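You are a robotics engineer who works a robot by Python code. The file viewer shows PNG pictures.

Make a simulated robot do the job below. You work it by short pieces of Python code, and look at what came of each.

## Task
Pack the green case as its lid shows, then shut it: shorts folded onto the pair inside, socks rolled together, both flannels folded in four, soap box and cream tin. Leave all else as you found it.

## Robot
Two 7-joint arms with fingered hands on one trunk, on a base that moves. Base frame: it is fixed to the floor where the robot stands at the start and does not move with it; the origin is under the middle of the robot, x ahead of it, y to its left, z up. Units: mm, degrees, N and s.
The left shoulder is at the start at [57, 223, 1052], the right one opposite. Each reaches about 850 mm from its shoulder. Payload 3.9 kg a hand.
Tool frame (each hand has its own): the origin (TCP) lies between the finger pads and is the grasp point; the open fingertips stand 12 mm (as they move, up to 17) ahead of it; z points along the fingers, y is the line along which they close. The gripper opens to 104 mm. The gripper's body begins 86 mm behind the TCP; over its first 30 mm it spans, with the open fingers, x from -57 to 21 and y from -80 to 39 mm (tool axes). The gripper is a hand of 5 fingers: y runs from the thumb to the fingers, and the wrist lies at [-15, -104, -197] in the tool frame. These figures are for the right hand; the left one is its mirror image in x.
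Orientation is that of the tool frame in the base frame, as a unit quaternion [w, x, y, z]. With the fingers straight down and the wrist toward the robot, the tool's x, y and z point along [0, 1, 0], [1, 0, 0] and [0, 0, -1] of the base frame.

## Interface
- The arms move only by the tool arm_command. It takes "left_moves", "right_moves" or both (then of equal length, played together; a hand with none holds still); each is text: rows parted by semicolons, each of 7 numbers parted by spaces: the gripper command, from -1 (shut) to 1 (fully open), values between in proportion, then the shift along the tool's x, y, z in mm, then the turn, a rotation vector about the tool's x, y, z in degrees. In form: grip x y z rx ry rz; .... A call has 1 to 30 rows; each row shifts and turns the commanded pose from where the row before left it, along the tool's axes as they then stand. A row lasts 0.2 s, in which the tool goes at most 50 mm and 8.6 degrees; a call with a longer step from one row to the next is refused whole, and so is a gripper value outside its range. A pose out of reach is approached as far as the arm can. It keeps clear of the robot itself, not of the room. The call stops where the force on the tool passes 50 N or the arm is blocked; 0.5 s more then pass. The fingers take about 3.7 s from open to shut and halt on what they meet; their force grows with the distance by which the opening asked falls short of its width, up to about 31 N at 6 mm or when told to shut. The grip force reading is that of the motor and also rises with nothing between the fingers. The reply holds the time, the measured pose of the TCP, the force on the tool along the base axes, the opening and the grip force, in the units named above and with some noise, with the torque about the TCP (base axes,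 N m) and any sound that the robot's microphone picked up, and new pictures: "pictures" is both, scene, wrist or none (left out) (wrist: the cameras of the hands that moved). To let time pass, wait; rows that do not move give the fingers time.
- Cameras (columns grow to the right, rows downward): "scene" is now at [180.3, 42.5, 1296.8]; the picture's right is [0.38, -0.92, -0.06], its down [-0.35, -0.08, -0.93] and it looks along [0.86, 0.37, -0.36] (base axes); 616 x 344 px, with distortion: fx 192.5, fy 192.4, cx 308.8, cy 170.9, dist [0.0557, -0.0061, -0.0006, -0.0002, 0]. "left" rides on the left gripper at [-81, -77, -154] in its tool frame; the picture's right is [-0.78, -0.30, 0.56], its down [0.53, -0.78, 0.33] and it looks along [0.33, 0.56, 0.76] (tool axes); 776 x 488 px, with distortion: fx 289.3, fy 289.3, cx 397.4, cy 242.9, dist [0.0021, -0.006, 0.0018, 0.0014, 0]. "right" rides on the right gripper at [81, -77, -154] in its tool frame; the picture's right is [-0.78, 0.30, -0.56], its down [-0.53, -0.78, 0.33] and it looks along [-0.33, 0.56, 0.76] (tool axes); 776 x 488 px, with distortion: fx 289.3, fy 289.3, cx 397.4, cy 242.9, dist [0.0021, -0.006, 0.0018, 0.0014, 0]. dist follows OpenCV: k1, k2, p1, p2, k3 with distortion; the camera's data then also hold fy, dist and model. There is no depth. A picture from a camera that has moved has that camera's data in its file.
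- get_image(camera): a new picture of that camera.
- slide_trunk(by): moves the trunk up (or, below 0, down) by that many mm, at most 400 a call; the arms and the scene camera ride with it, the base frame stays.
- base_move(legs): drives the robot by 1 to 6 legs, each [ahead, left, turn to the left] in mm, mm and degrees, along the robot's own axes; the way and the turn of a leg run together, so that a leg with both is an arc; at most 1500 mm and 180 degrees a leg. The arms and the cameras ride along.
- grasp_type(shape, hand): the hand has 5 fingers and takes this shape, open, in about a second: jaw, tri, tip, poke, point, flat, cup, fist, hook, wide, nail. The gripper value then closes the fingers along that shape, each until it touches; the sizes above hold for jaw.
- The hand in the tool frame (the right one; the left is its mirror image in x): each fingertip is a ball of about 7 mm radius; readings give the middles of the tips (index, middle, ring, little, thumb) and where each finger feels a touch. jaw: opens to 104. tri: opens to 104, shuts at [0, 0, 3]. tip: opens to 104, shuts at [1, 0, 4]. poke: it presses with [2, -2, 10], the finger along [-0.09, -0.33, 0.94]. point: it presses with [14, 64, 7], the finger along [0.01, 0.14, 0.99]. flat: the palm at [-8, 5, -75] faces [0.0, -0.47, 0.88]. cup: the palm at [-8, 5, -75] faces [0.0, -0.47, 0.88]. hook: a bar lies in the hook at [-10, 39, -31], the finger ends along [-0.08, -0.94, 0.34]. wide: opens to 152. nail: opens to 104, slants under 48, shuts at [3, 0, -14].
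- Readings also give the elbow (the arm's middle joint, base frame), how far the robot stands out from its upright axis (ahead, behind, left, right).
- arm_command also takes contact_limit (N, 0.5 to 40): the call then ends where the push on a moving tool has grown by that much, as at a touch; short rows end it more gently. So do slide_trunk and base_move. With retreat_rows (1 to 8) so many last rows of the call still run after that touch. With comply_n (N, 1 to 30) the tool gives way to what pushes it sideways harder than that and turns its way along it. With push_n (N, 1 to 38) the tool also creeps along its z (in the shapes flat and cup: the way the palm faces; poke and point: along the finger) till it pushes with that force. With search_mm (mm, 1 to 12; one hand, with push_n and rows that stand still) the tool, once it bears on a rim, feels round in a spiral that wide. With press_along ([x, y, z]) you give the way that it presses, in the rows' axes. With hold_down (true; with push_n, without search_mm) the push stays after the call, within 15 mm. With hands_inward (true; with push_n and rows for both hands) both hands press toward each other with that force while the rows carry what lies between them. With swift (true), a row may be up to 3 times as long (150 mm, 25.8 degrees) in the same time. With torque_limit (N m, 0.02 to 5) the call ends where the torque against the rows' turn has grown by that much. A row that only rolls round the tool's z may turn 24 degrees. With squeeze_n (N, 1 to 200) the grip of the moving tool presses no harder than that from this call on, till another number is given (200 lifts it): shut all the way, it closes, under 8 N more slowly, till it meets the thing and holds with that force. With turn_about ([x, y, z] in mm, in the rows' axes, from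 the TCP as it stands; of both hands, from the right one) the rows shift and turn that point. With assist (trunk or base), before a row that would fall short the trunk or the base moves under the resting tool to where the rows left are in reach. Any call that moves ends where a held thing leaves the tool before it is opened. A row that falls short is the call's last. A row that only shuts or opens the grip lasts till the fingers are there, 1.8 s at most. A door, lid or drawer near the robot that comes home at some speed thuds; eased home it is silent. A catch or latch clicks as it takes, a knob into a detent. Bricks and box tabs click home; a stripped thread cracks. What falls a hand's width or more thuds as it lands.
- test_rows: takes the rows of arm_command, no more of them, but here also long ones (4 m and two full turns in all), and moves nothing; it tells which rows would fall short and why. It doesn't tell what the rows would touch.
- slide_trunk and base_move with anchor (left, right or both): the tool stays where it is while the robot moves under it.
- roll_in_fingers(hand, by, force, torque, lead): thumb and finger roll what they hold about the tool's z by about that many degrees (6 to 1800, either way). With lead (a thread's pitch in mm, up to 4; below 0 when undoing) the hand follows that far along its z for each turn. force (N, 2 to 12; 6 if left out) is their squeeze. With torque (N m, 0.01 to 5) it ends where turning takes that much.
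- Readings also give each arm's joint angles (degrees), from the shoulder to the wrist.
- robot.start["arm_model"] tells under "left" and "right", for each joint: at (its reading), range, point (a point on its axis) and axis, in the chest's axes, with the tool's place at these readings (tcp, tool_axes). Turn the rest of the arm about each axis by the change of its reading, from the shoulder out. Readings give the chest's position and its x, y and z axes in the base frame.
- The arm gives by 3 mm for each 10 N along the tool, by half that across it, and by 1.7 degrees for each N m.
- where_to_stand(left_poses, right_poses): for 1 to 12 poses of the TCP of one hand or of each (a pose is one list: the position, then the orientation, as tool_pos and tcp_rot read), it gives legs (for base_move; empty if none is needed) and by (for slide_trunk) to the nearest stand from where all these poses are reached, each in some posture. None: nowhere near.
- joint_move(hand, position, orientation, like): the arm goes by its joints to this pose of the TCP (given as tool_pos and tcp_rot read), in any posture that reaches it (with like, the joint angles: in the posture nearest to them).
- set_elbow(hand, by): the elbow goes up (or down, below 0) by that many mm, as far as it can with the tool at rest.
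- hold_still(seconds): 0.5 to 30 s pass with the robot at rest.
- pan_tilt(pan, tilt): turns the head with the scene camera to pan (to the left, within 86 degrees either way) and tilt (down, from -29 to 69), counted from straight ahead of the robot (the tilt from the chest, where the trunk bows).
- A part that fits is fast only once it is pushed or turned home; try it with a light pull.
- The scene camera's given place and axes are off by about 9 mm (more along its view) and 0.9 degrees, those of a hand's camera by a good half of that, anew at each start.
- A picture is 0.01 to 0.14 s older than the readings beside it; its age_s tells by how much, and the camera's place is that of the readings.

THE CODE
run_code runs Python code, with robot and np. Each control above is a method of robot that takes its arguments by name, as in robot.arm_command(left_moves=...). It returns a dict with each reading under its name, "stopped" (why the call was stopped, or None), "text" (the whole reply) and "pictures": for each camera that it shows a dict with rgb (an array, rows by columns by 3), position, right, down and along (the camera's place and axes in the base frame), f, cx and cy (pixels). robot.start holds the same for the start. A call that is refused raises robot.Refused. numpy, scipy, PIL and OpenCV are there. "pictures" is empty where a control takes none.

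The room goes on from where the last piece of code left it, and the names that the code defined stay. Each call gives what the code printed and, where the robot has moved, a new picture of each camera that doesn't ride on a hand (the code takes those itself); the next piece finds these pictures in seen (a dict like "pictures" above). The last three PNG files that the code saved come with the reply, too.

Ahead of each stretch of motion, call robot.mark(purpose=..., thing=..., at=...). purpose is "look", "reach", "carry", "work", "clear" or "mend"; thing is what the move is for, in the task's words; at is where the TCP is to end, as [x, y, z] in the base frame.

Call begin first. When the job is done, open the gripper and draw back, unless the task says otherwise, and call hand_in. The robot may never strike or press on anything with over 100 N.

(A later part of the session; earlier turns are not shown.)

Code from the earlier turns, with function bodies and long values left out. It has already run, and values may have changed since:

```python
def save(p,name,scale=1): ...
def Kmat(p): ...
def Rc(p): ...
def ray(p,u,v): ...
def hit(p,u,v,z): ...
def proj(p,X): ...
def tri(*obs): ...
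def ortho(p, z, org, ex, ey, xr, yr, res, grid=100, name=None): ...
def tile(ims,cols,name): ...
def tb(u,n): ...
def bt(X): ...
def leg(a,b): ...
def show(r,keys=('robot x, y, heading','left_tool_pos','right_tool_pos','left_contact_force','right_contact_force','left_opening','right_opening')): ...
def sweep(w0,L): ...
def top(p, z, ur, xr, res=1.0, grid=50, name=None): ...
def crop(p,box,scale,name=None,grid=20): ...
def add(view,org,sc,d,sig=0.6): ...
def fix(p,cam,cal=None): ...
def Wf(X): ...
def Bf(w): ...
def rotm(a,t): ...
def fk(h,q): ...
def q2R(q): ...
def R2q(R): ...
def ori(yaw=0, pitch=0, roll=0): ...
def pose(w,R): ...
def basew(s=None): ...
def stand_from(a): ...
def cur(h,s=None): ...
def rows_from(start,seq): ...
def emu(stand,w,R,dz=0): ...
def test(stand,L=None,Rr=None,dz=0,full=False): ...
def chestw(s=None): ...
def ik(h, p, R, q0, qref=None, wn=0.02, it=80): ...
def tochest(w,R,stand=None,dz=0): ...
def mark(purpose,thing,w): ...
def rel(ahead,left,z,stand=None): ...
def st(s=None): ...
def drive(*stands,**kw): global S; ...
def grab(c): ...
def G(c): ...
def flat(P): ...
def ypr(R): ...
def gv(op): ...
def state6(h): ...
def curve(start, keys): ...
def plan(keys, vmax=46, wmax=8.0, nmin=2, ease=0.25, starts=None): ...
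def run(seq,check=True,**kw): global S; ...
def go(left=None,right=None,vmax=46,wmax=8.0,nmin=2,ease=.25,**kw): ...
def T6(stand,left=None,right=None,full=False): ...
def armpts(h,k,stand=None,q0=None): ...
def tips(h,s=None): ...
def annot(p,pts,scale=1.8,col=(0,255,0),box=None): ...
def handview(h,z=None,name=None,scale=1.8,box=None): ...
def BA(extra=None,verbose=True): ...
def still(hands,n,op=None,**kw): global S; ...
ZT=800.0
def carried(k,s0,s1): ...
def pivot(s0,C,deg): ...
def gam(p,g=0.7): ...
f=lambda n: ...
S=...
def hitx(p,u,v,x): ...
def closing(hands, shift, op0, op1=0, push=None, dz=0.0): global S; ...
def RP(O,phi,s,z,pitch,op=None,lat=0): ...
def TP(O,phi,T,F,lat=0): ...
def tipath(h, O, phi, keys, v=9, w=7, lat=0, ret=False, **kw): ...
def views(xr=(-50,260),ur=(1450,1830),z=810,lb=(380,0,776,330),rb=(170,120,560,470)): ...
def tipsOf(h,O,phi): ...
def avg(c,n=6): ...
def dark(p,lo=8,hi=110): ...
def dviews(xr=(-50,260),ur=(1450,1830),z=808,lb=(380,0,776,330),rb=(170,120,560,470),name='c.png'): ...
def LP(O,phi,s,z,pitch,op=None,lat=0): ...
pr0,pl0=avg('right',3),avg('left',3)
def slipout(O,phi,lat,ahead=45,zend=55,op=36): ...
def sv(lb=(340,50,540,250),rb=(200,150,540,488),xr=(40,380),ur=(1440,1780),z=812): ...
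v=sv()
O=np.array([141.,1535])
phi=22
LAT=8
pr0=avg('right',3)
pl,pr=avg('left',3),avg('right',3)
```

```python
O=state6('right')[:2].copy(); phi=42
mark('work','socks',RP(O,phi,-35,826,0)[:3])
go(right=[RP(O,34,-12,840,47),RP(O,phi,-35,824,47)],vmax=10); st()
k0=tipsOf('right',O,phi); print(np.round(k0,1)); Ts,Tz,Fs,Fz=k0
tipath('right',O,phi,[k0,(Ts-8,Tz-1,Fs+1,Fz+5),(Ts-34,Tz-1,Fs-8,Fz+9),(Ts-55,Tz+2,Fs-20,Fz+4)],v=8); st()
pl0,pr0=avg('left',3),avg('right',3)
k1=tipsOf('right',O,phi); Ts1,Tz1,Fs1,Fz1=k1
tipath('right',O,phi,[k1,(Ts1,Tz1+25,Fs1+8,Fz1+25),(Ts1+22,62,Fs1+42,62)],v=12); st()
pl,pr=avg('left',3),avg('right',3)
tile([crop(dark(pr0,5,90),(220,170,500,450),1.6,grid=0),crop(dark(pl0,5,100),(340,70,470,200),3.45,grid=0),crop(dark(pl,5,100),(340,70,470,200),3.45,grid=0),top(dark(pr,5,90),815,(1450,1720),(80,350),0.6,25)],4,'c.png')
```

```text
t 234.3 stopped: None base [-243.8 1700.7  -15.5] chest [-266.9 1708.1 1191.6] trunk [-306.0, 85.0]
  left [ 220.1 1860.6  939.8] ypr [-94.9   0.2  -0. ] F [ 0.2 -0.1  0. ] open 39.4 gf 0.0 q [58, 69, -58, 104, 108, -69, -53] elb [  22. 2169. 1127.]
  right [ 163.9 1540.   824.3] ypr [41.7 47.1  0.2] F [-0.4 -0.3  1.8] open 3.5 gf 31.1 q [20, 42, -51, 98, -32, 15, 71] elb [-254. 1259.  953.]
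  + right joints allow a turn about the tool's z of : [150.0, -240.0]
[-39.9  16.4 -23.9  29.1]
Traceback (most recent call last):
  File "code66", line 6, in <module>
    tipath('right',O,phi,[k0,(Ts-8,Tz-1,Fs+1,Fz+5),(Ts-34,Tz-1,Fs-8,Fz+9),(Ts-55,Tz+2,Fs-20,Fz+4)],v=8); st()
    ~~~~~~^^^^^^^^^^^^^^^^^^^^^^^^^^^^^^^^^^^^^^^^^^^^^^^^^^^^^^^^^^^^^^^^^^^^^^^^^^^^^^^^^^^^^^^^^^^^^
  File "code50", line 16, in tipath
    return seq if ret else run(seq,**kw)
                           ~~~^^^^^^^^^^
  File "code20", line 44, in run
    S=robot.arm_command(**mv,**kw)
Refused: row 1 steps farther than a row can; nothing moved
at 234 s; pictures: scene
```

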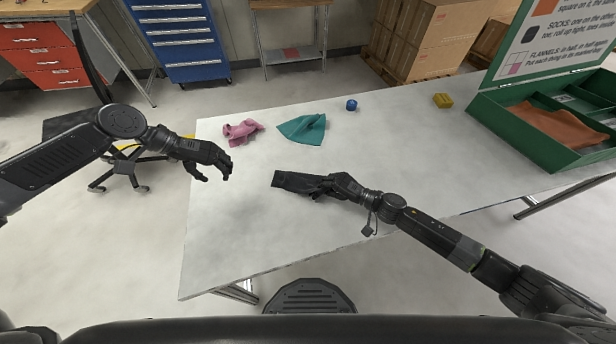

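```python
def tipsOf(h,O,phi):
    p,R=cur(h); op=S[h+'_opening']; m=p+3.7*R[:,2]; F=m+(op+15)/2*R[:,1]; T=m-(op+15)/2*R[:,1]; a=np.radians(phi); e=np.array([np.cos(a),np.sin(a)])
    return ((T[:2]-O)@e,T[2]-ZT,(F[:2]-O)@e,F[2]-ZT)
k0=tipsOf('right',O,phi); print(np.round(k0,1)); Ts,Tz,Fs,Fz=k0
tipath('right',O,phi,[k0,(Ts-8,Tz-2,Fs+1,Fz+4),(Ts-34,Tz-3,Fs-6,Fz+7),(Ts-55,Tz,Fs-18,Fz+2)],v=8); st()
pl0,pr0=avg('left',3),avg('right',3)
k1=tipsOf('right',O,phi); Ts1,Tz1,Fs1,Fz1=k1
tipath('right',O,phi,[k1,(Ts1,Tz1+25,Fs1+8,Fz1+25),(Ts1+22,62,Fs1+42,62)],v=12); st()
pl,pr=avg('left',3),avg('right',3)
tile([crop(dark(pr0,5,90),(220,170,500,450),1.6,grid=0),crop(dark(pl0,5,100),(340,70,470,200),3.45,grid=0),crop(dark(pl,5,100),(340,70,470,200),3.45,grid=0),top(dark(pr,5,90),815,(1450,1720),(80,350),0.6,25)],4,'c.png')
```

```text
[-38.9  15.  -26.3  28.6]
t 236.4 stopped: None base [-243.8 1700.7  -15.5] chest [-266.1 1708.2 1191.2] trunk [-306.0, 85.0]
  left [ 220.6 1860.5  939.3] ypr [-94.9   0.2  -0. ] F [ 0.3 -0.4 -0.2] open 39.4 gf 0.1 q [58, 69, -58, 104, 108, -69, -53] elb [  22. 2169. 1126.]
  right [ 138.4 1516.4  825.6] ypr [41.7 17.6  0.2] F [-0.  -0.1  0.6] open 36.7 gf 0.1 q [87, 46, -126, 112, -13, -13, 92] elb [-118. 1203. 1161.]
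  + right joints allow a turn about the tool's z of : [150.0, -290.0]
t 238.4 stopped: None base [-243.8 1700.7  -15.5] chest [-265.7 1708.6 1191.6] trunk [-306.0, 85.0]
  left [ 220.7 1860.5  939.4] ypr [-94.9   0.2  -0. ] F [-0.1 -0.2 -0.1] open 39.4 gf 0.1 q [58, 69, -58, 104, 108, -69, -53] elb [  22. 2169. 1127.]
  right [ 163.8 1539.5  865.2] ypr [42.3 -0.3 -0.1] F [-0.2  0.2  0.5] open 54.0 gf 0.0 q [114, 19, -147, 108, 32, -8, 81] elb [ -30. 1310. 1297.]
  + right joints allow a turn about the tool's z of : [150.0, 0.0]
at 238 s; pictures: scene, c.png
```

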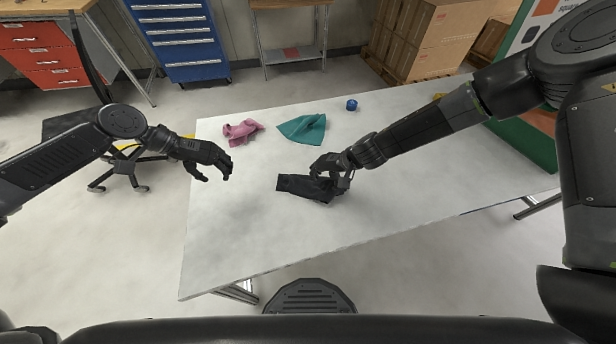

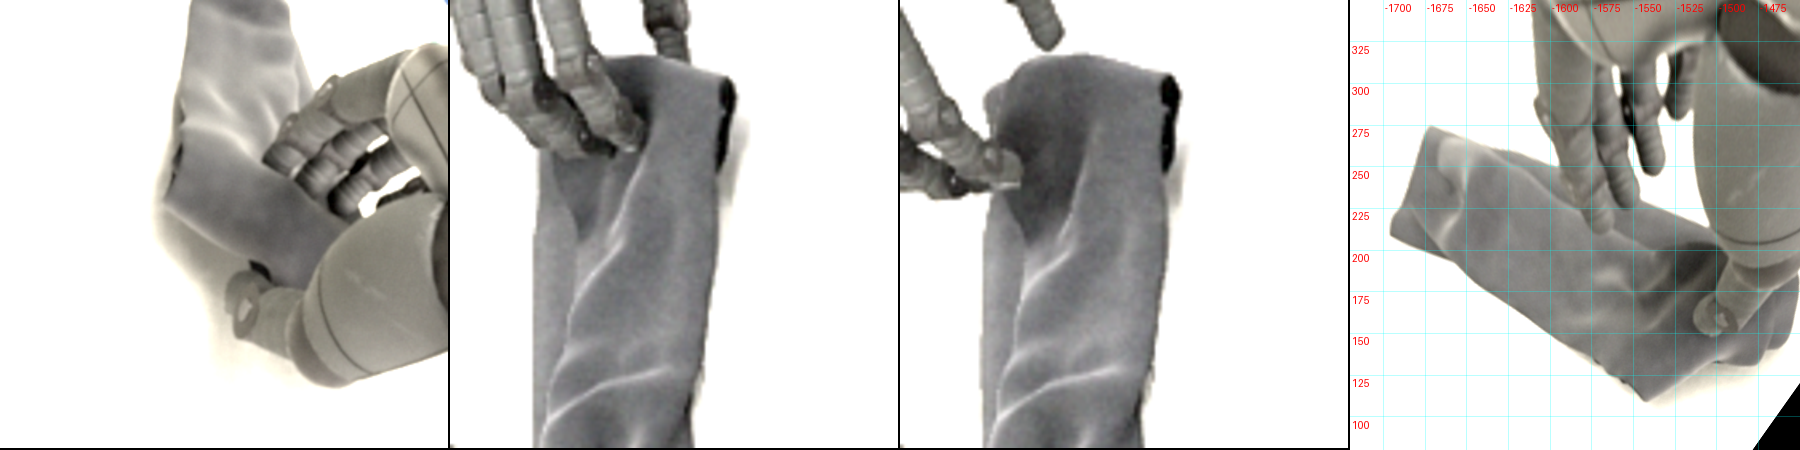

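```python
p=avg('scene',6)
tile([crop(dark(pr,5,80),(230,130,480,400),2.4,grid=20),crop(dark(pl,5,100),(350,70,440,167),6.7,grid=10),crop(dark(p,10,110),(270,150,350,215),7.5,grid=10)],3,'c.png')
```

```text
at 238 s; pictures: c.png
```

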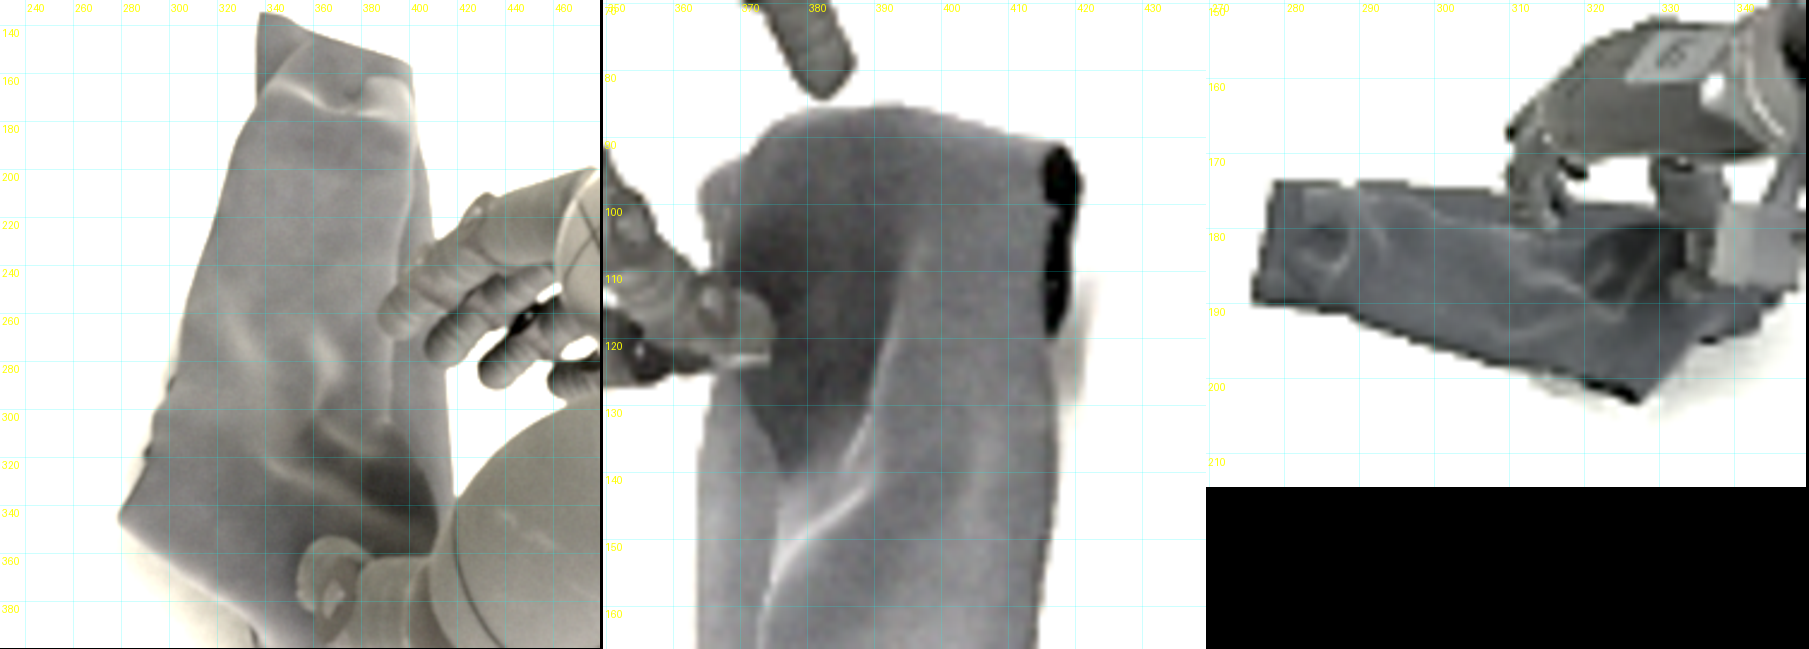

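```python
for nm,o in {'rearL':[(pr,279,345),(pl,418,92),(p,327,203)],'frontL':[(pr,299,290),(pl,416,119),(p,312,197.5)],'cuffL':[(pr,338,135),(p,276,190)],'cuffR':[(pr,401,157),(p,278.5,174)]}.items():
    X,e=tri(*o); print(nm,Wf(X),e)
tile([top(dark(pr,5,80),z,(1420,1720),(80,300),0.5,25) for z in (806,828)]+[top(dark(p,10,110),815,(1420,1720),(80,300),0.5,25)],3,'c.png')
```

```text
rearL [ 109.4 1543.7  820.4] [1.  2.  1.2]
frontL [ 138.3 1579.2  814.4] [8.8 1.  9.5]
cuffL [ 213.4 1700.4  808.5] [0.4 0.4]
cuffR [ 285.  1678.6  804.5] [0.9 0.9]
at 238 s; pictures: c.png
```

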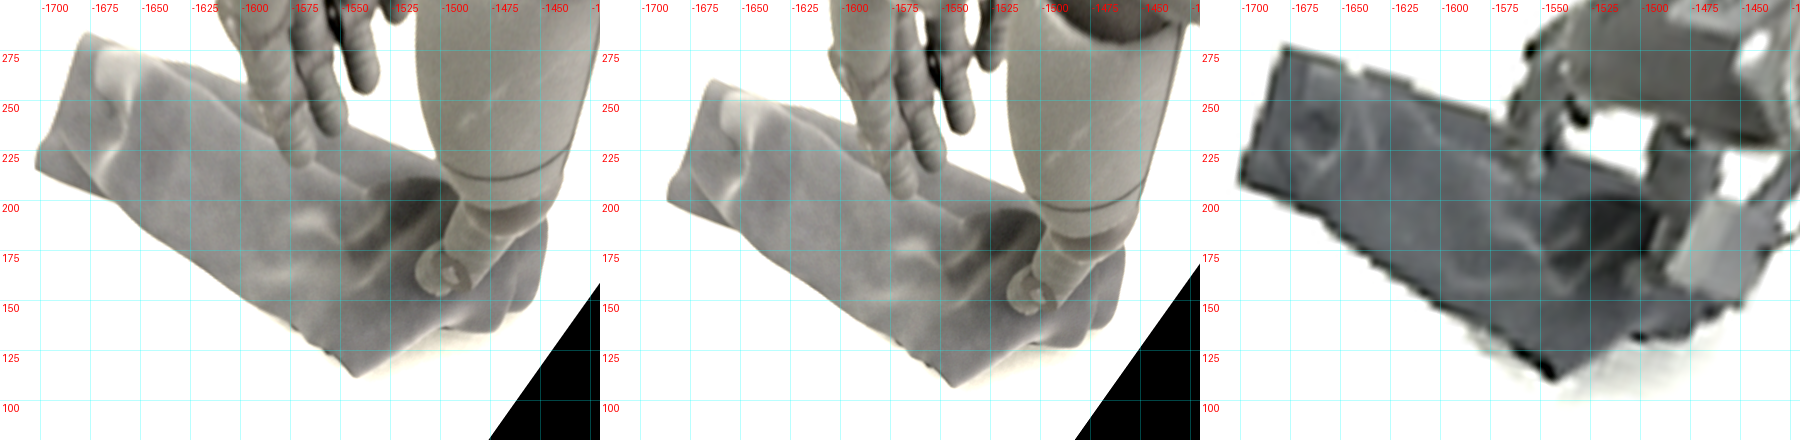

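```python
O=np.array([152.,1518]); phi=53; LAT=5
mark('work','socks',RP(O,phi,15,822,0,lat=LAT)[:3])
k=TP(O,phi,(-12,52),(46,42),LAT); k2=TP(O,phi,(-12,25),(46,15),LAT); print(np.round(k2,1))
go(right=[k,k2],vmax=16)
still(['right'],5,push_n=6); st()
k0=tipsOf('right',O,phi); print(np.round(k0,1)); Ts,Tz,Fs,Fz=k0
tipath('right',O,phi,[k0,(Ts+1,Tz,Fs-12,Fz),(Ts+3,Tz-1,Fs-21,Fz+7),(Ts+5,Tz-1,Fs-28,Fz+15)],v=5,lat=LAT)
still(['right'],2,op=0,squeeze_n=18); st()
pl,pr=avg('left',3),avg('right',3)
tile([crop(dark(pr,5,90),(220,200,480,460),2.2,grid=0),crop(dark(pl,5,100),(330,60,460,190),4.4,grid=0)],2,'c.png')
```

```text
[ 158.6 1535.1  823.6   53.    -9.8    0.    43.9]
t 241.8 stopped: None base [-243.8 1700.7  -15.5] chest [-266.5 1708.8 1192.4] trunk [-306.0, 85.0]
  left [ 220.4 1860.7  939.5] ypr [-94.9   0.2  -0. ] F [ 0.4 -0.1 -0.2] open 39.4 gf 0.1 q [58, 69, -58, 104, 108, -69, -53] elb [  22. 2169. 1127.]
  right [ 158.4 1535.2  822. ] ypr [52.9 -9.4  0.1] F [-0.2  0.5  6.3] open 42.4 gf 0.0 q [104, 19, -139, 98, 98, -17, 2] elb [ -16. 1307. 1247.]
  + left_mean force : [-0.3, -0.08, -0.25]
  + right_mean force : [0.06, -0.24, 3.87]
  + right joints allow a turn about the tool's z of : [0.0, 0.0]
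[-11.3  23.1  45.3  13.6]
t 245.3 stopped: None base [-243.8 1700.7  -15.5] chest [-266.3 1707.9 1191.5] trunk [-306.0, 85.0]
  left [ 220.5 1860.4  939.6] ypr [-94.9   0.2  -0. ] F [ 0.3  0.1 -0.1] open 39.4 gf 0.0 q [58, 69, -58, 104, 108, -69, -53] elb [  22. 2169. 1127.]
  right [ 149.8 1524.2  827.5] ypr [53.2 15.3 -0.1] F [ 0.3 -0.1  2.3] open 8.9 gf 18.2 q [84, 44, -118, 104, 94, -8, -21] elb [-112. 1207. 1149.]
  + left_mean force : [-0.23, -0.25, -0.08]
  + right_mean force : [-0.47, 0.22, 2.06]
  + right joints allow a turn about the tool's z of : [0.0, 0.0]
at 245 s; pictures: scene, c.png
```

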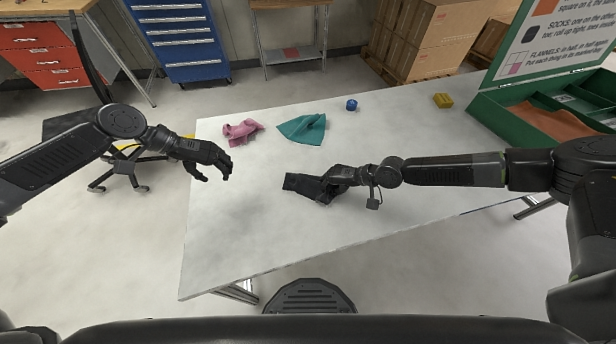

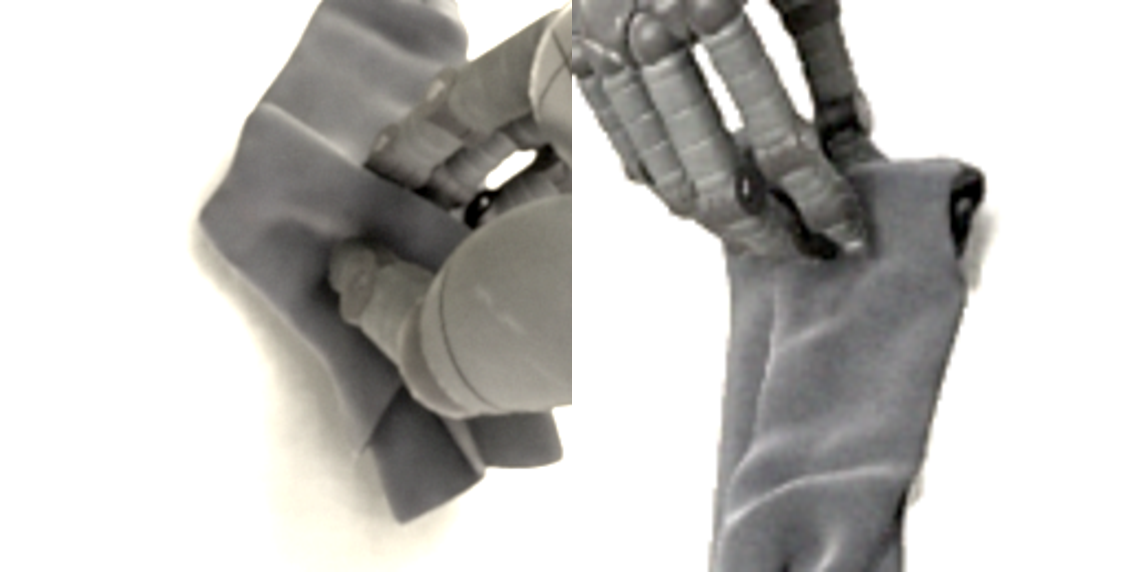

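```python
O=state6('right')[:2].copy()
go(right=[RP(O,55,6,848,30),RP(O,58,8,856,52)],vmax=12)
pl0,pr0=avg('left',3),avg('right',3)
phi=60
go(right=[RP(O,phi,-8,840,52),RP(O,phi,-30,828,50)],vmax=8); st()
pl,pr=avg('left',3),avg('right',3)
tile([crop(dark(pr0,5,90),(220,200,480,460),1.7,grid=0),crop(dark(pl0,5,100),(330,60,460,190),3.4,grid=0),crop(dark(pr,5,90),(220,200,480,460),1.7,grid=0),crop(dark(pl,5,100),(330,60,460,190),3.4,grid=0)],4,'c.png')
```

```text
t 249.6 stopped: None base [-243.8 1700.7  -15.5] chest [-267.  1708.  1191.7] trunk [-306.0, 85.0]
  left [ 220.  1860.3  939.8] ypr [-94.9   0.2  -0. ] F [ 0.3  0.1 -0.4] open 39.4 gf 0.0 q [58, 69, -58, 104, 108, -69, -53] elb [  22. 2169. 1127.]
  right [ 135.5 1498.3  828.7] ypr [60.4 49.9  0. ] F [ 0.5 -0.1  2.2] open 6.8 gf 18.5 q [20, 41, -39, 86, 140, -50, -103] elb [-250. 1260.  952.]
  + right joints allow a turn about the tool's z of : [80.0, -120.0]
at 250 s; pictures: scene, c.png
```

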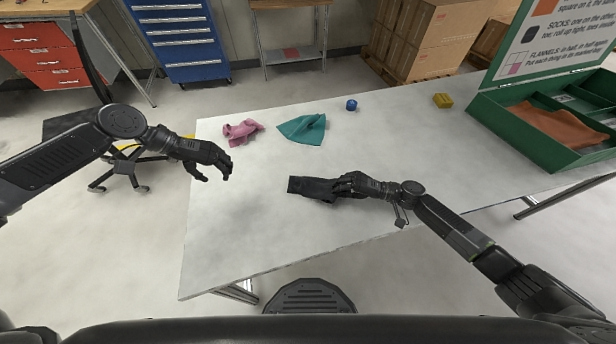

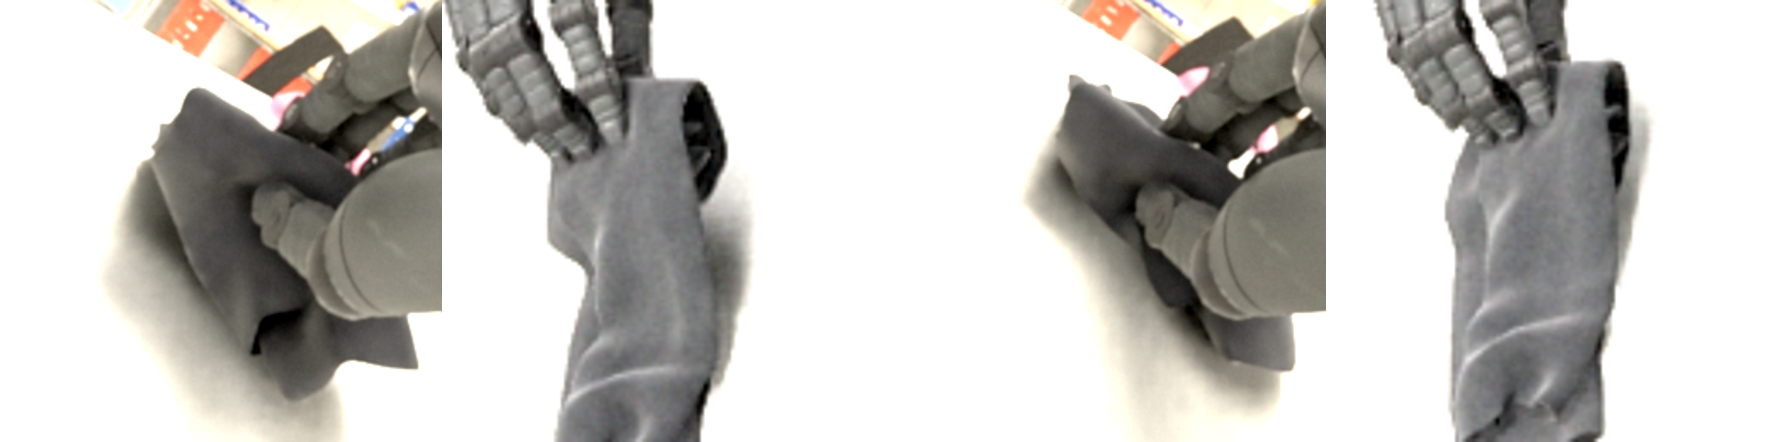

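```python
def patout(O,phi,lat=0,zend=68):
    k0=tipsOf('right',O,phi); Ts,Tz,Fs,Fz=k0
    return tipath('right',O,phi,[k0,(Ts-8,Tz-2,Fs+1,Fz+3),(Ts-32,Tz-3,Fs-6,Fz+5),(Ts-52,Tz,Fs-16,Fz+1),(Ts-50,Tz+25,Fs-8,Fz+26),(Ts-28,zend,Fs+22,zend)],v=9,lat=lat)
patout(O,phi); st()
pl,pr,p=avg('left',3),avg('right',3),avg('scene',5)
tile([crop(dark(pr,5,80),(230,130,480,420),1.8,grid=20),crop(dark(pl,5,100),(350,60,460,190),4.1,grid=10),top(dark(pr,5,80),825,(1420,1690),(60,300),0.6,25),top(dark(p,10,110),820,(1420,1690),(60,300),0.6,25)],4,'c.png')
```

```text
t 252.7 stopped: None base [-243.8 1700.7  -15.5] chest [-265.7 1708.3 1191.3] trunk [-306.0, 85.0]
  left [ 220.9 1860.6  939.4] ypr [-94.9   0.2  -0. ] F [ 0.4 -0.  -0.2] open 39.4 gf 0.1 q [58, 69, -58, 104, 108, -69, -53] elb [  22. 2169. 1127.]
  right [ 135.9 1498.4  871.5] ypr [59.8 -0.5  0.1] F [ 0.2 -0.   0. ] open 47.5 gf 0.1 q [63, 46, -74, 106, 82, -55, -22] elb [-140. 1211. 1078.]
  + right joints allow a turn about the tool's z of : [170.0, -160.0]
at 253 s; pictures: scene, c.png
```

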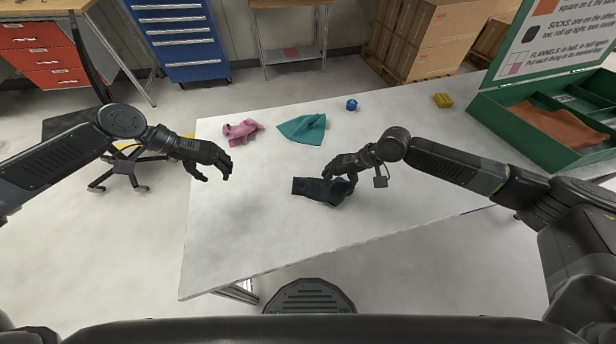

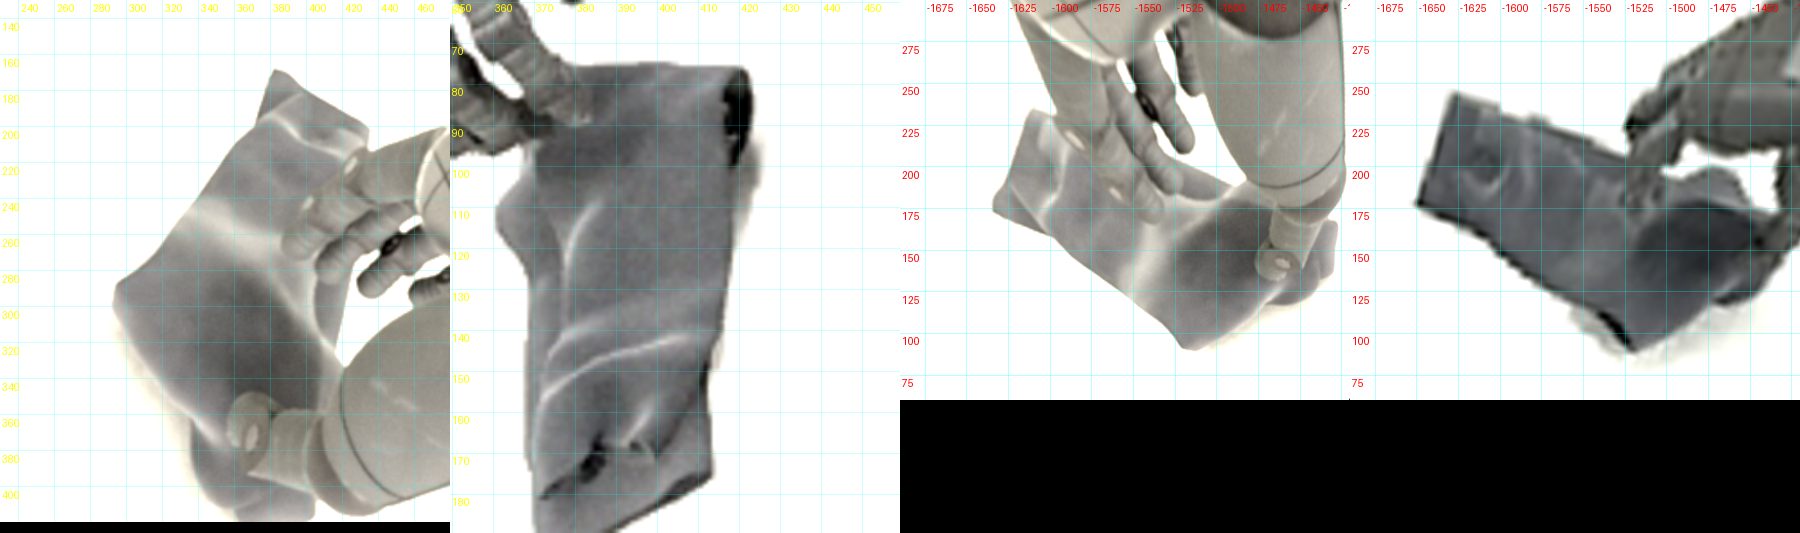

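```python
X,e=tri((pr,294,288),(pl,421,76)); print(Wf(X),e)
def cycle(O,phi,phi2,Ts=-12,Tz=30,Fs=44,lat=5,sq=15,back=30,zset=830,look=True):
    global pl0,pr0,pl1,pr1
    mark('work','socks',RP(O,phi2,-back,zset,0,lat=lat)[:3])
    if not go(right=[TP(O,phi,(Ts,Tz+26),(Fs,41),lat),TP(O,phi,(Ts,Tz),(Fs,14),lat)],vmax=16): return
    still(['right'],4,push_n=5)
    k0=tipsOf('right',O,phi); print('contact',np.round(k0,1),S['right_contact_force']); Ts,Tz,Fs,Fz=k0
    if not tipath('right',O,phi,[k0,(Ts+1,Tz,Fs-12,Fz),(Ts+3,Tz-2,Fs-19,Fz+5),(Ts+4,Tz-3,Fs-23,Fz+11)],v=5,lat=lat): return
    still(['right'],2,op=0,squeeze_n=sq); print('grip',S['right_opening'],S['right_gripper_force'],state6('right'))
    pl0,pr0=avg('left',2),avg('right',2)
    O2=state6('right')[:2].copy()
    go(right=[RP(O2,phi,5,850,28),RP(O2,phi2,6,856,53),RP(O2,phi2,-8,842,53),RP(O2,phi2,-back,zset,52)],vmax=11); print('set',state6('right'),S['right_contact_force'],S['right_joint angles'])
    pl1,pr1=avg('left',2),avg('right',2)
    return O2
O=np.array([135.,1499]); phi=62
O2=cycle(O,55,phi)
tile([crop(dark(pr0,5,90),(220,200,480,460),1.7,grid=0),crop(dark(pl0,5,100),(340,40,470,170),3.4,grid=0),crop(dark(pr1,5,90),(220,200,480,460),1.7,grid=0),crop(dark(pl1,5,100),(340,40,470,170),3.4,grid=0)],4,'c.png')
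```

```text
[  92.5 1520.9  822.8] [0.7 0.7]
contact [-12.3  28.2  44.   12.5] [-0.1, -0.4, 4.0]
grip 11.1 15.5 [ 134.  1506.1  826.9   55.    -3.3    0.1]
set [ 119.3 1480.   829.8   62.1   52.2   -0.2] [-0.6, -0.8, 2.9] [17.4, 41.3, -35.7, 83.7, 141.9, -56.3, -105.5]
at 262 s; pictures: scene, c.png
```

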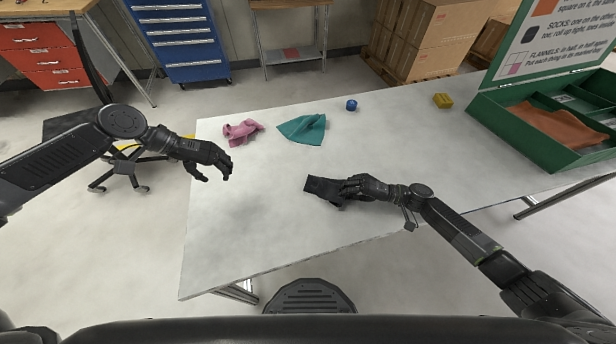

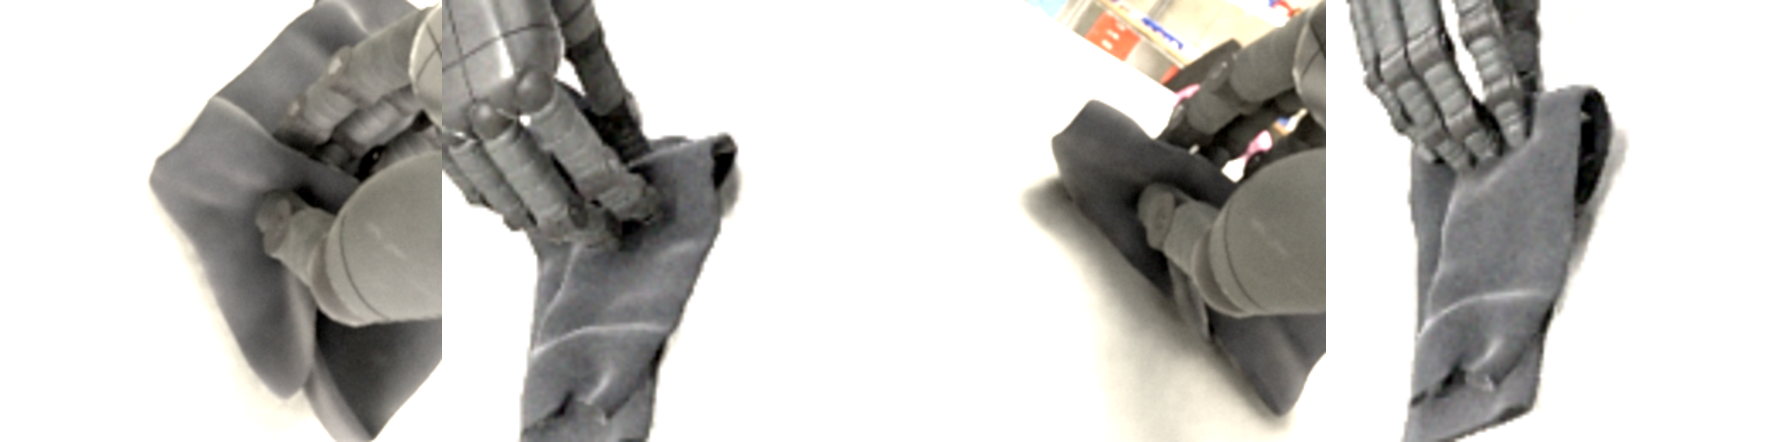

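```python
patout(O2,phi); st()
pl,pr,p=avg('left',3),avg('right',3),avg('scene',5)
tile([crop(dark(pr,5,80),(230,150,480,440),1.8,grid=20),crop(dark(pl,5,100),(350,50,460,180),4.1,grid=10),top(dark(pr,5,80),825,(1390,1660),(50,290),0.6,25),top(dark(p,10,110),820,(1390,1660),(50,290),0.6,25)],4,'c.png')
```

```text
t 265.7 stopped: None base [-243.8 1700.7  -15.5] chest [-266.2 1707.9 1191.1] trunk [-306.0, 85.0]
  left [ 220.6 1860.3  939.6] ypr [-94.9   0.2  -0. ] F [-0.  -0.2  0.1] open 39.4 gf 0.1 q [58, 69, -58, 104, 108, -69, -53] elb [  23. 2170. 1126.]
  right [ 120.9 1479.9  871.3] ypr [62.1 -0.3  0.1] F [ 0.2 -0.1  0.3] open 47.2 gf 0.1 q [58, 49, -69, 108, 84, -58, -27] elb [-161. 1204. 1069.]
  + right joints allow a turn about the tool's z of : [110.0, -160.0]
at 266 s; pictures: scene, c.png
```

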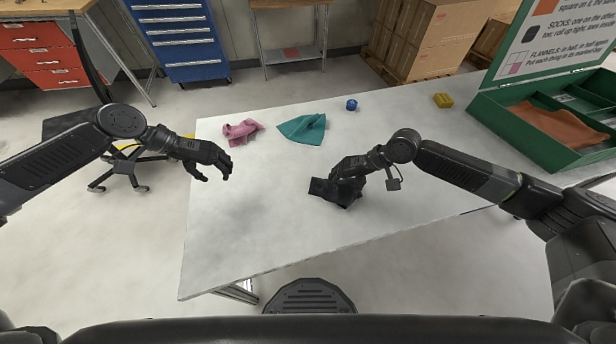

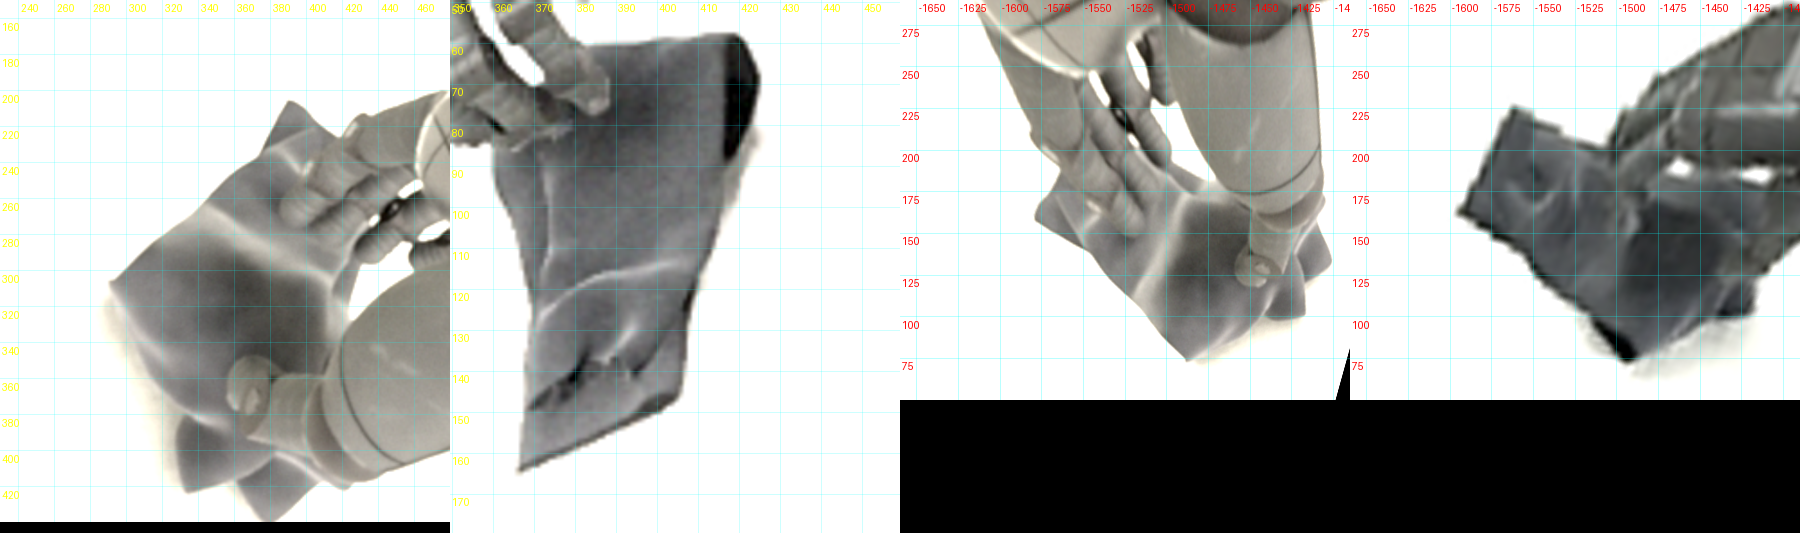

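```python
X,e=tri((pr,291,307),(pl,419,58)); print(Wf(X),e)
O=np.array([123.,1473]); phi=60
O2=cycle(O,55,phi,Ts=-14,Tz=36,Fs=46,lat=2,back=20,zset=833)
tile([crop(dark(pr0,5,90),(220,200,480,460),1.7,grid=0),crop(dark(pl0,5,100),(340,25,470,155),3.4,grid=0),crop(dark(pr1,5,90),(220,200,480,460),1.7,grid=0),crop(dark(pl1,5,100),(340,25,470,155),3.4,grid=0)],4,'c.png')
```

```text
[  75.2 1487.3  826.3] [1.8 1.8]
contact [-14.5  33.   44.9  11.7] [-0.2, -0.8, 3.3]
grip 14.0 15.4 [ 124.2 1479.2  828.6   54.9  -13.     0.4]
set [ 113.4 1460.5  832.9   60.3   52.1   -0.4] [-0.1, -0.1, 2.3] [14.8, 43.2, -32.6, 85.0, 142.5, -56.3, -105.5]
at 275 s; pictures: scene, c.png
```

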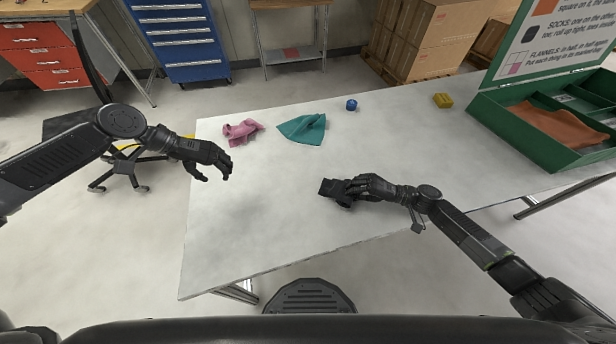

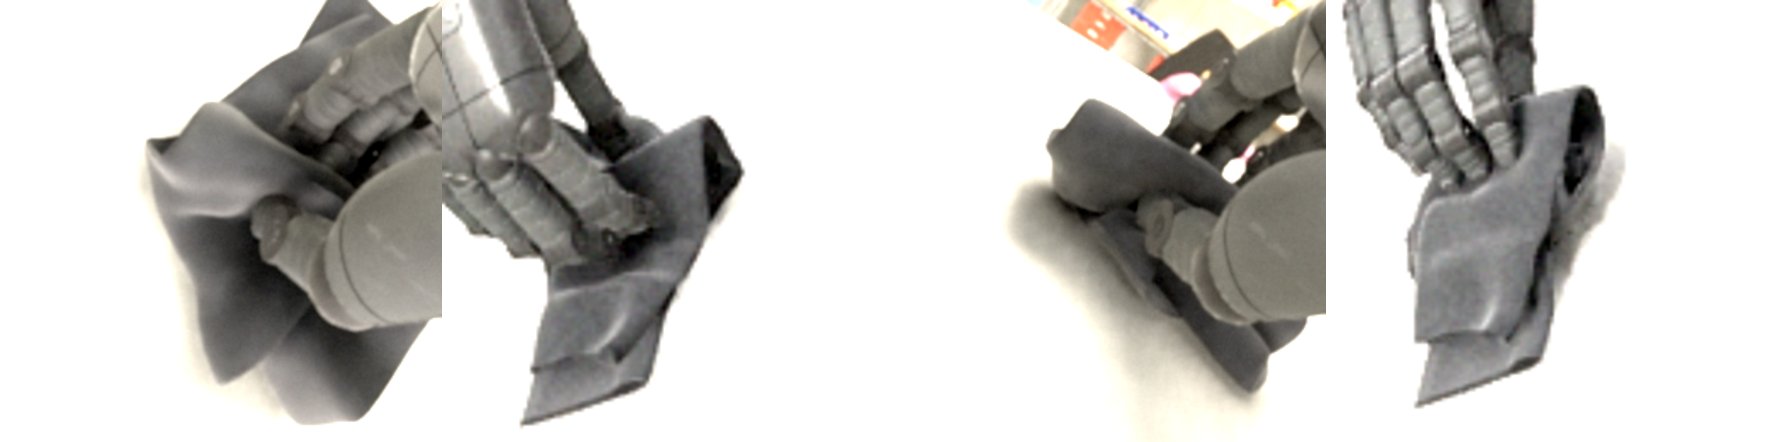

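```python
patout(O2,phi,zend=78); st()
pl,pr,p=avg('left',3),avg('right',3),avg('scene',5)
tile([crop(dark(pr,5,80),(230,180,480,460),1.8,grid=20),crop(dark(pl,5,100),(350,35,460,155),4.1,grid=10),top(dark(pr,5,80),825,(1370,1610),(40,260),0.53,25),top(dark(p,10,110),820,(1370,1610),(40,260),0.53,25)],4,'c.png')
```

```text
t 278.6 stopped: None base [-243.8 1700.7  -15.5] chest [-266.  1708.2 1191.8] trunk [-306.0, 85.0]
  left [ 220.7 1860.5  939.4] ypr [-94.9   0.2  -0. ] F [ 0.5  0.2 -0.4] open 39.4 gf 0.0 q [58, 69, -58, 104, 108, -69, -53] elb [  22. 2169. 1127.]
  right [ 114.7 1461.2  881.4] ypr [59.8 -0.3  0.1] F [0.2 0.1 0.2] open 48.9 gf 0.0 q [56, 52, -65, 109, 84, -60, -27] elb [-178. 1196. 1071.]
  + right joints allow a turn about the tool's z of : [170.0, -170.0]
at 279 s; pictures: scene, c.png
```

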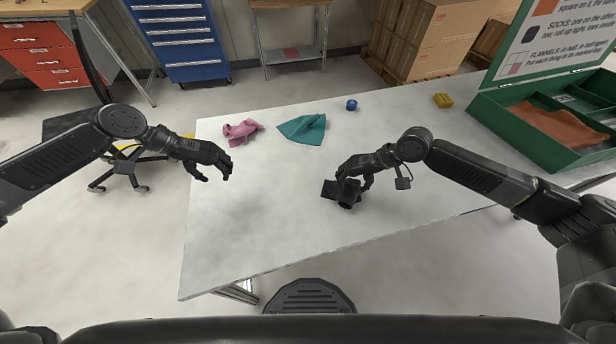

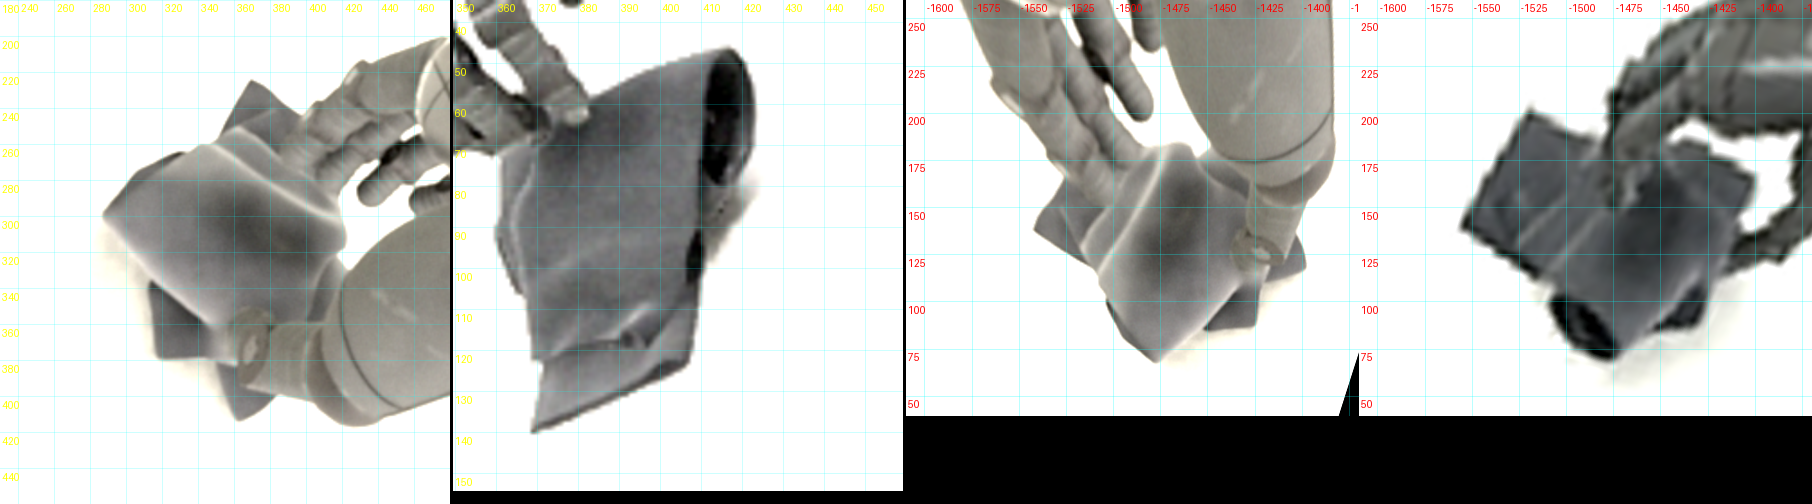

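```python
mark('look','socks',[120,1585,870])
ok=go(left=[[170,1730,915,-70,15,0],[120,1590,868,-45,30,0]],right=[[165,1440,895,85,10,0],[215,1415,865,108,22,0]],vmax=35); st()
pl,pr,p=avg('left',4),avg('right',4),avg('scene',5)
def zoom(p,w,half=60,size=620,lo=4,hi=75,grid=20):
    u,v=proj(p,Bf(w))[0]; u=int(u);v=int(v); return crop(dark(p,lo,hi),(u-half,v-half,u+half,v+half),size/(2*half),grid=grid)
c0=[125,1470,820]
tile([zoom(pl,c0,95),zoom(pr,c0,95),zoom(p,c0,28,lo=10,hi=100,grid=10)],3,'c.png')
```

```text
NOT RUN: right hand would fall short: row 11 (row 11: the arm is stretched; short by 4.0 mm and 1.0 degrees; the last pose is in reach with the trunk moved by -150.0 mm; with assist the robot looks for a place from which the rows are in reach)
left fingertips at the last pose, as now bent (base frame): [[1698.0, -778.0, 877.0], [1693.0, -794.0, 877.0], [1689.0, -811.0, 879.0], [1689.0, -826.0, 892.0], [1742.0, -798.0, 850.0]]
right fingertips at the last pose, as now bent (base frame): [[1581.0, -699.0, 874.0], [1569.0, -711.0, 874.0], [1557.0, -723.0, 878.0], [1544.0, -732.0, 890.0], [1532.0, -662.0, 850.0]]
t 278.6 stopped: None base [-243.8 1700.7  -15.5] chest [-266.  1708.2 1191.8] trunk [-306.0, 85.0]
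  left [ 220.7 1860.5  939.4] ypr [-94.9   0.2  -0. ] F [ 0.5  0.2 -0.4] open 39.4 gf 0.0 q [58, 69, -58, 104, 108, -69, -53] elb [  22. 2169. 1127.]
  right [ 114.7 1461.2  881.4] ypr [59.8 -0.3  0.1] F [0.2 0.1 0.2] open 48.9 gf 0.0 q [56, 52, -65, 109, 84, -60, -27] elb [-178. 1196. 1071.]
  + right joints allow a turn about the tool's z of : [170.0, -170.0]
at 279 s; pictures: scene, c.png
```

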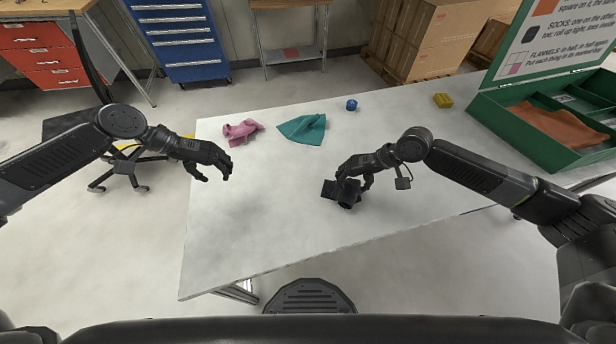

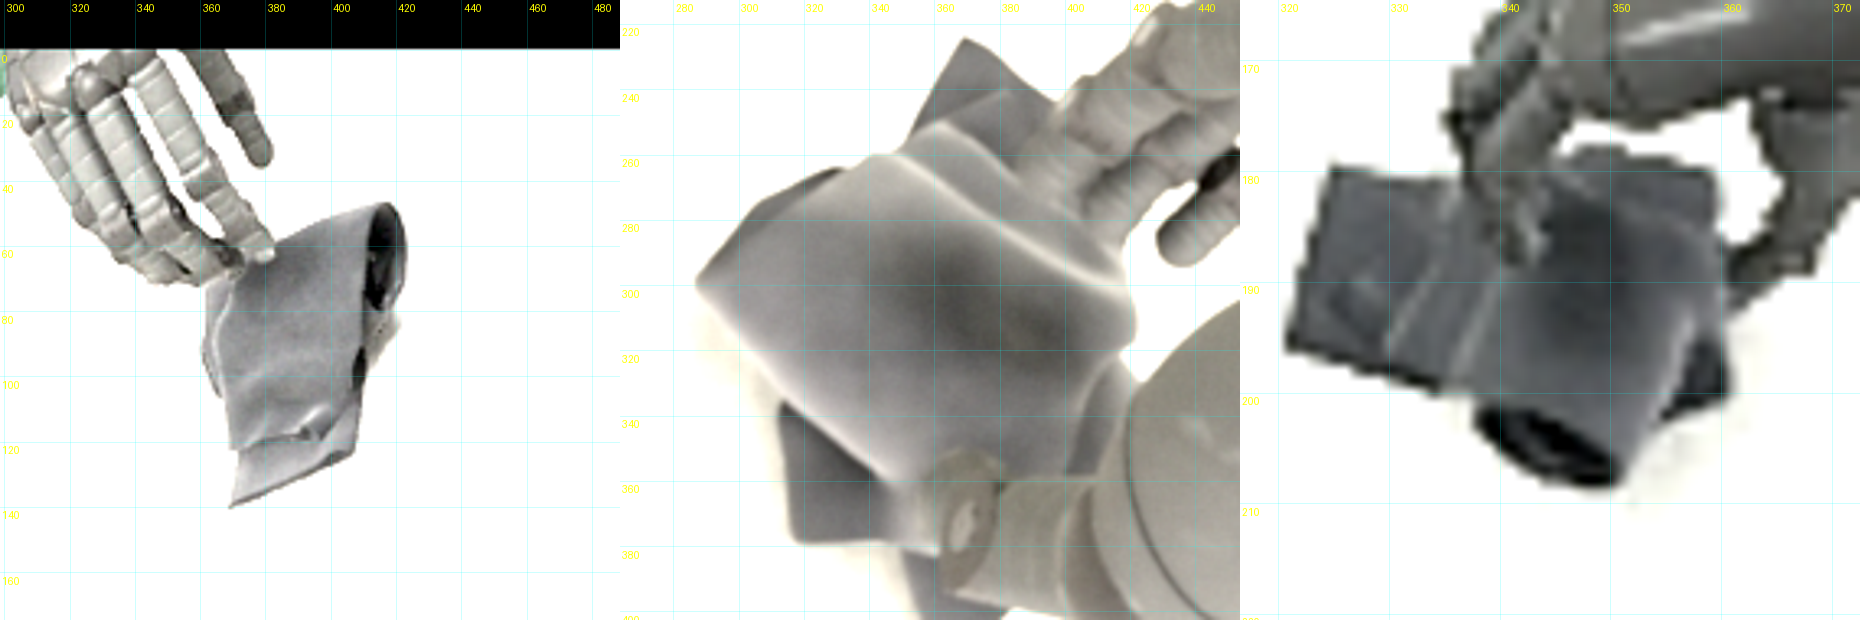

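```python
mark('look','socks',[120,1590,868])
ok=go(left=[[170,1730,915,-70,15,0],[120,1590,868,-45,30,0]],right=[[160,1440,895,85,10,0],[200,1405,862,100,20,0]],vmax=35); st()
pl,pr,p=avg('left',4),avg('right',4),avg('scene',5)
tile([zoom(pl,c0,85),zoom(pr,c0,85),zoom(p,c0,28,lo=10,hi=100,grid=10)],3,'c.png')
```

```text
t 282.0 stopped: None base [-243.8 1700.7  -15.5] chest [-266.5 1706.5 1191.5] trunk [-306.0, 85.0]
  left [ 119.6 1590.   866.9] ypr [-45.2  29.8   0.4] F [-0.4  0.9 -0.8] open 39.4 gf 0.0 q [17, 28, -58, 127, -15, -56, 46] elb [ -45. 2024.  909.]
  right [ 200.1 1405.   862. ] ypr [100.2  20.1  -0.3] F [ 0.4 -0.2  1.1] open 49.1 gf 0.1 q [65, 24, -58, 38, 115, -99, -106] elb [ -52. 1293. 1062.]
  + left joints allow a turn about the tool's z of : [80.0, -60.0]
  + right joints allow a turn about the tool's z of : [270.0, -20.0]
at 282 s; pictures: scene, c.png
```

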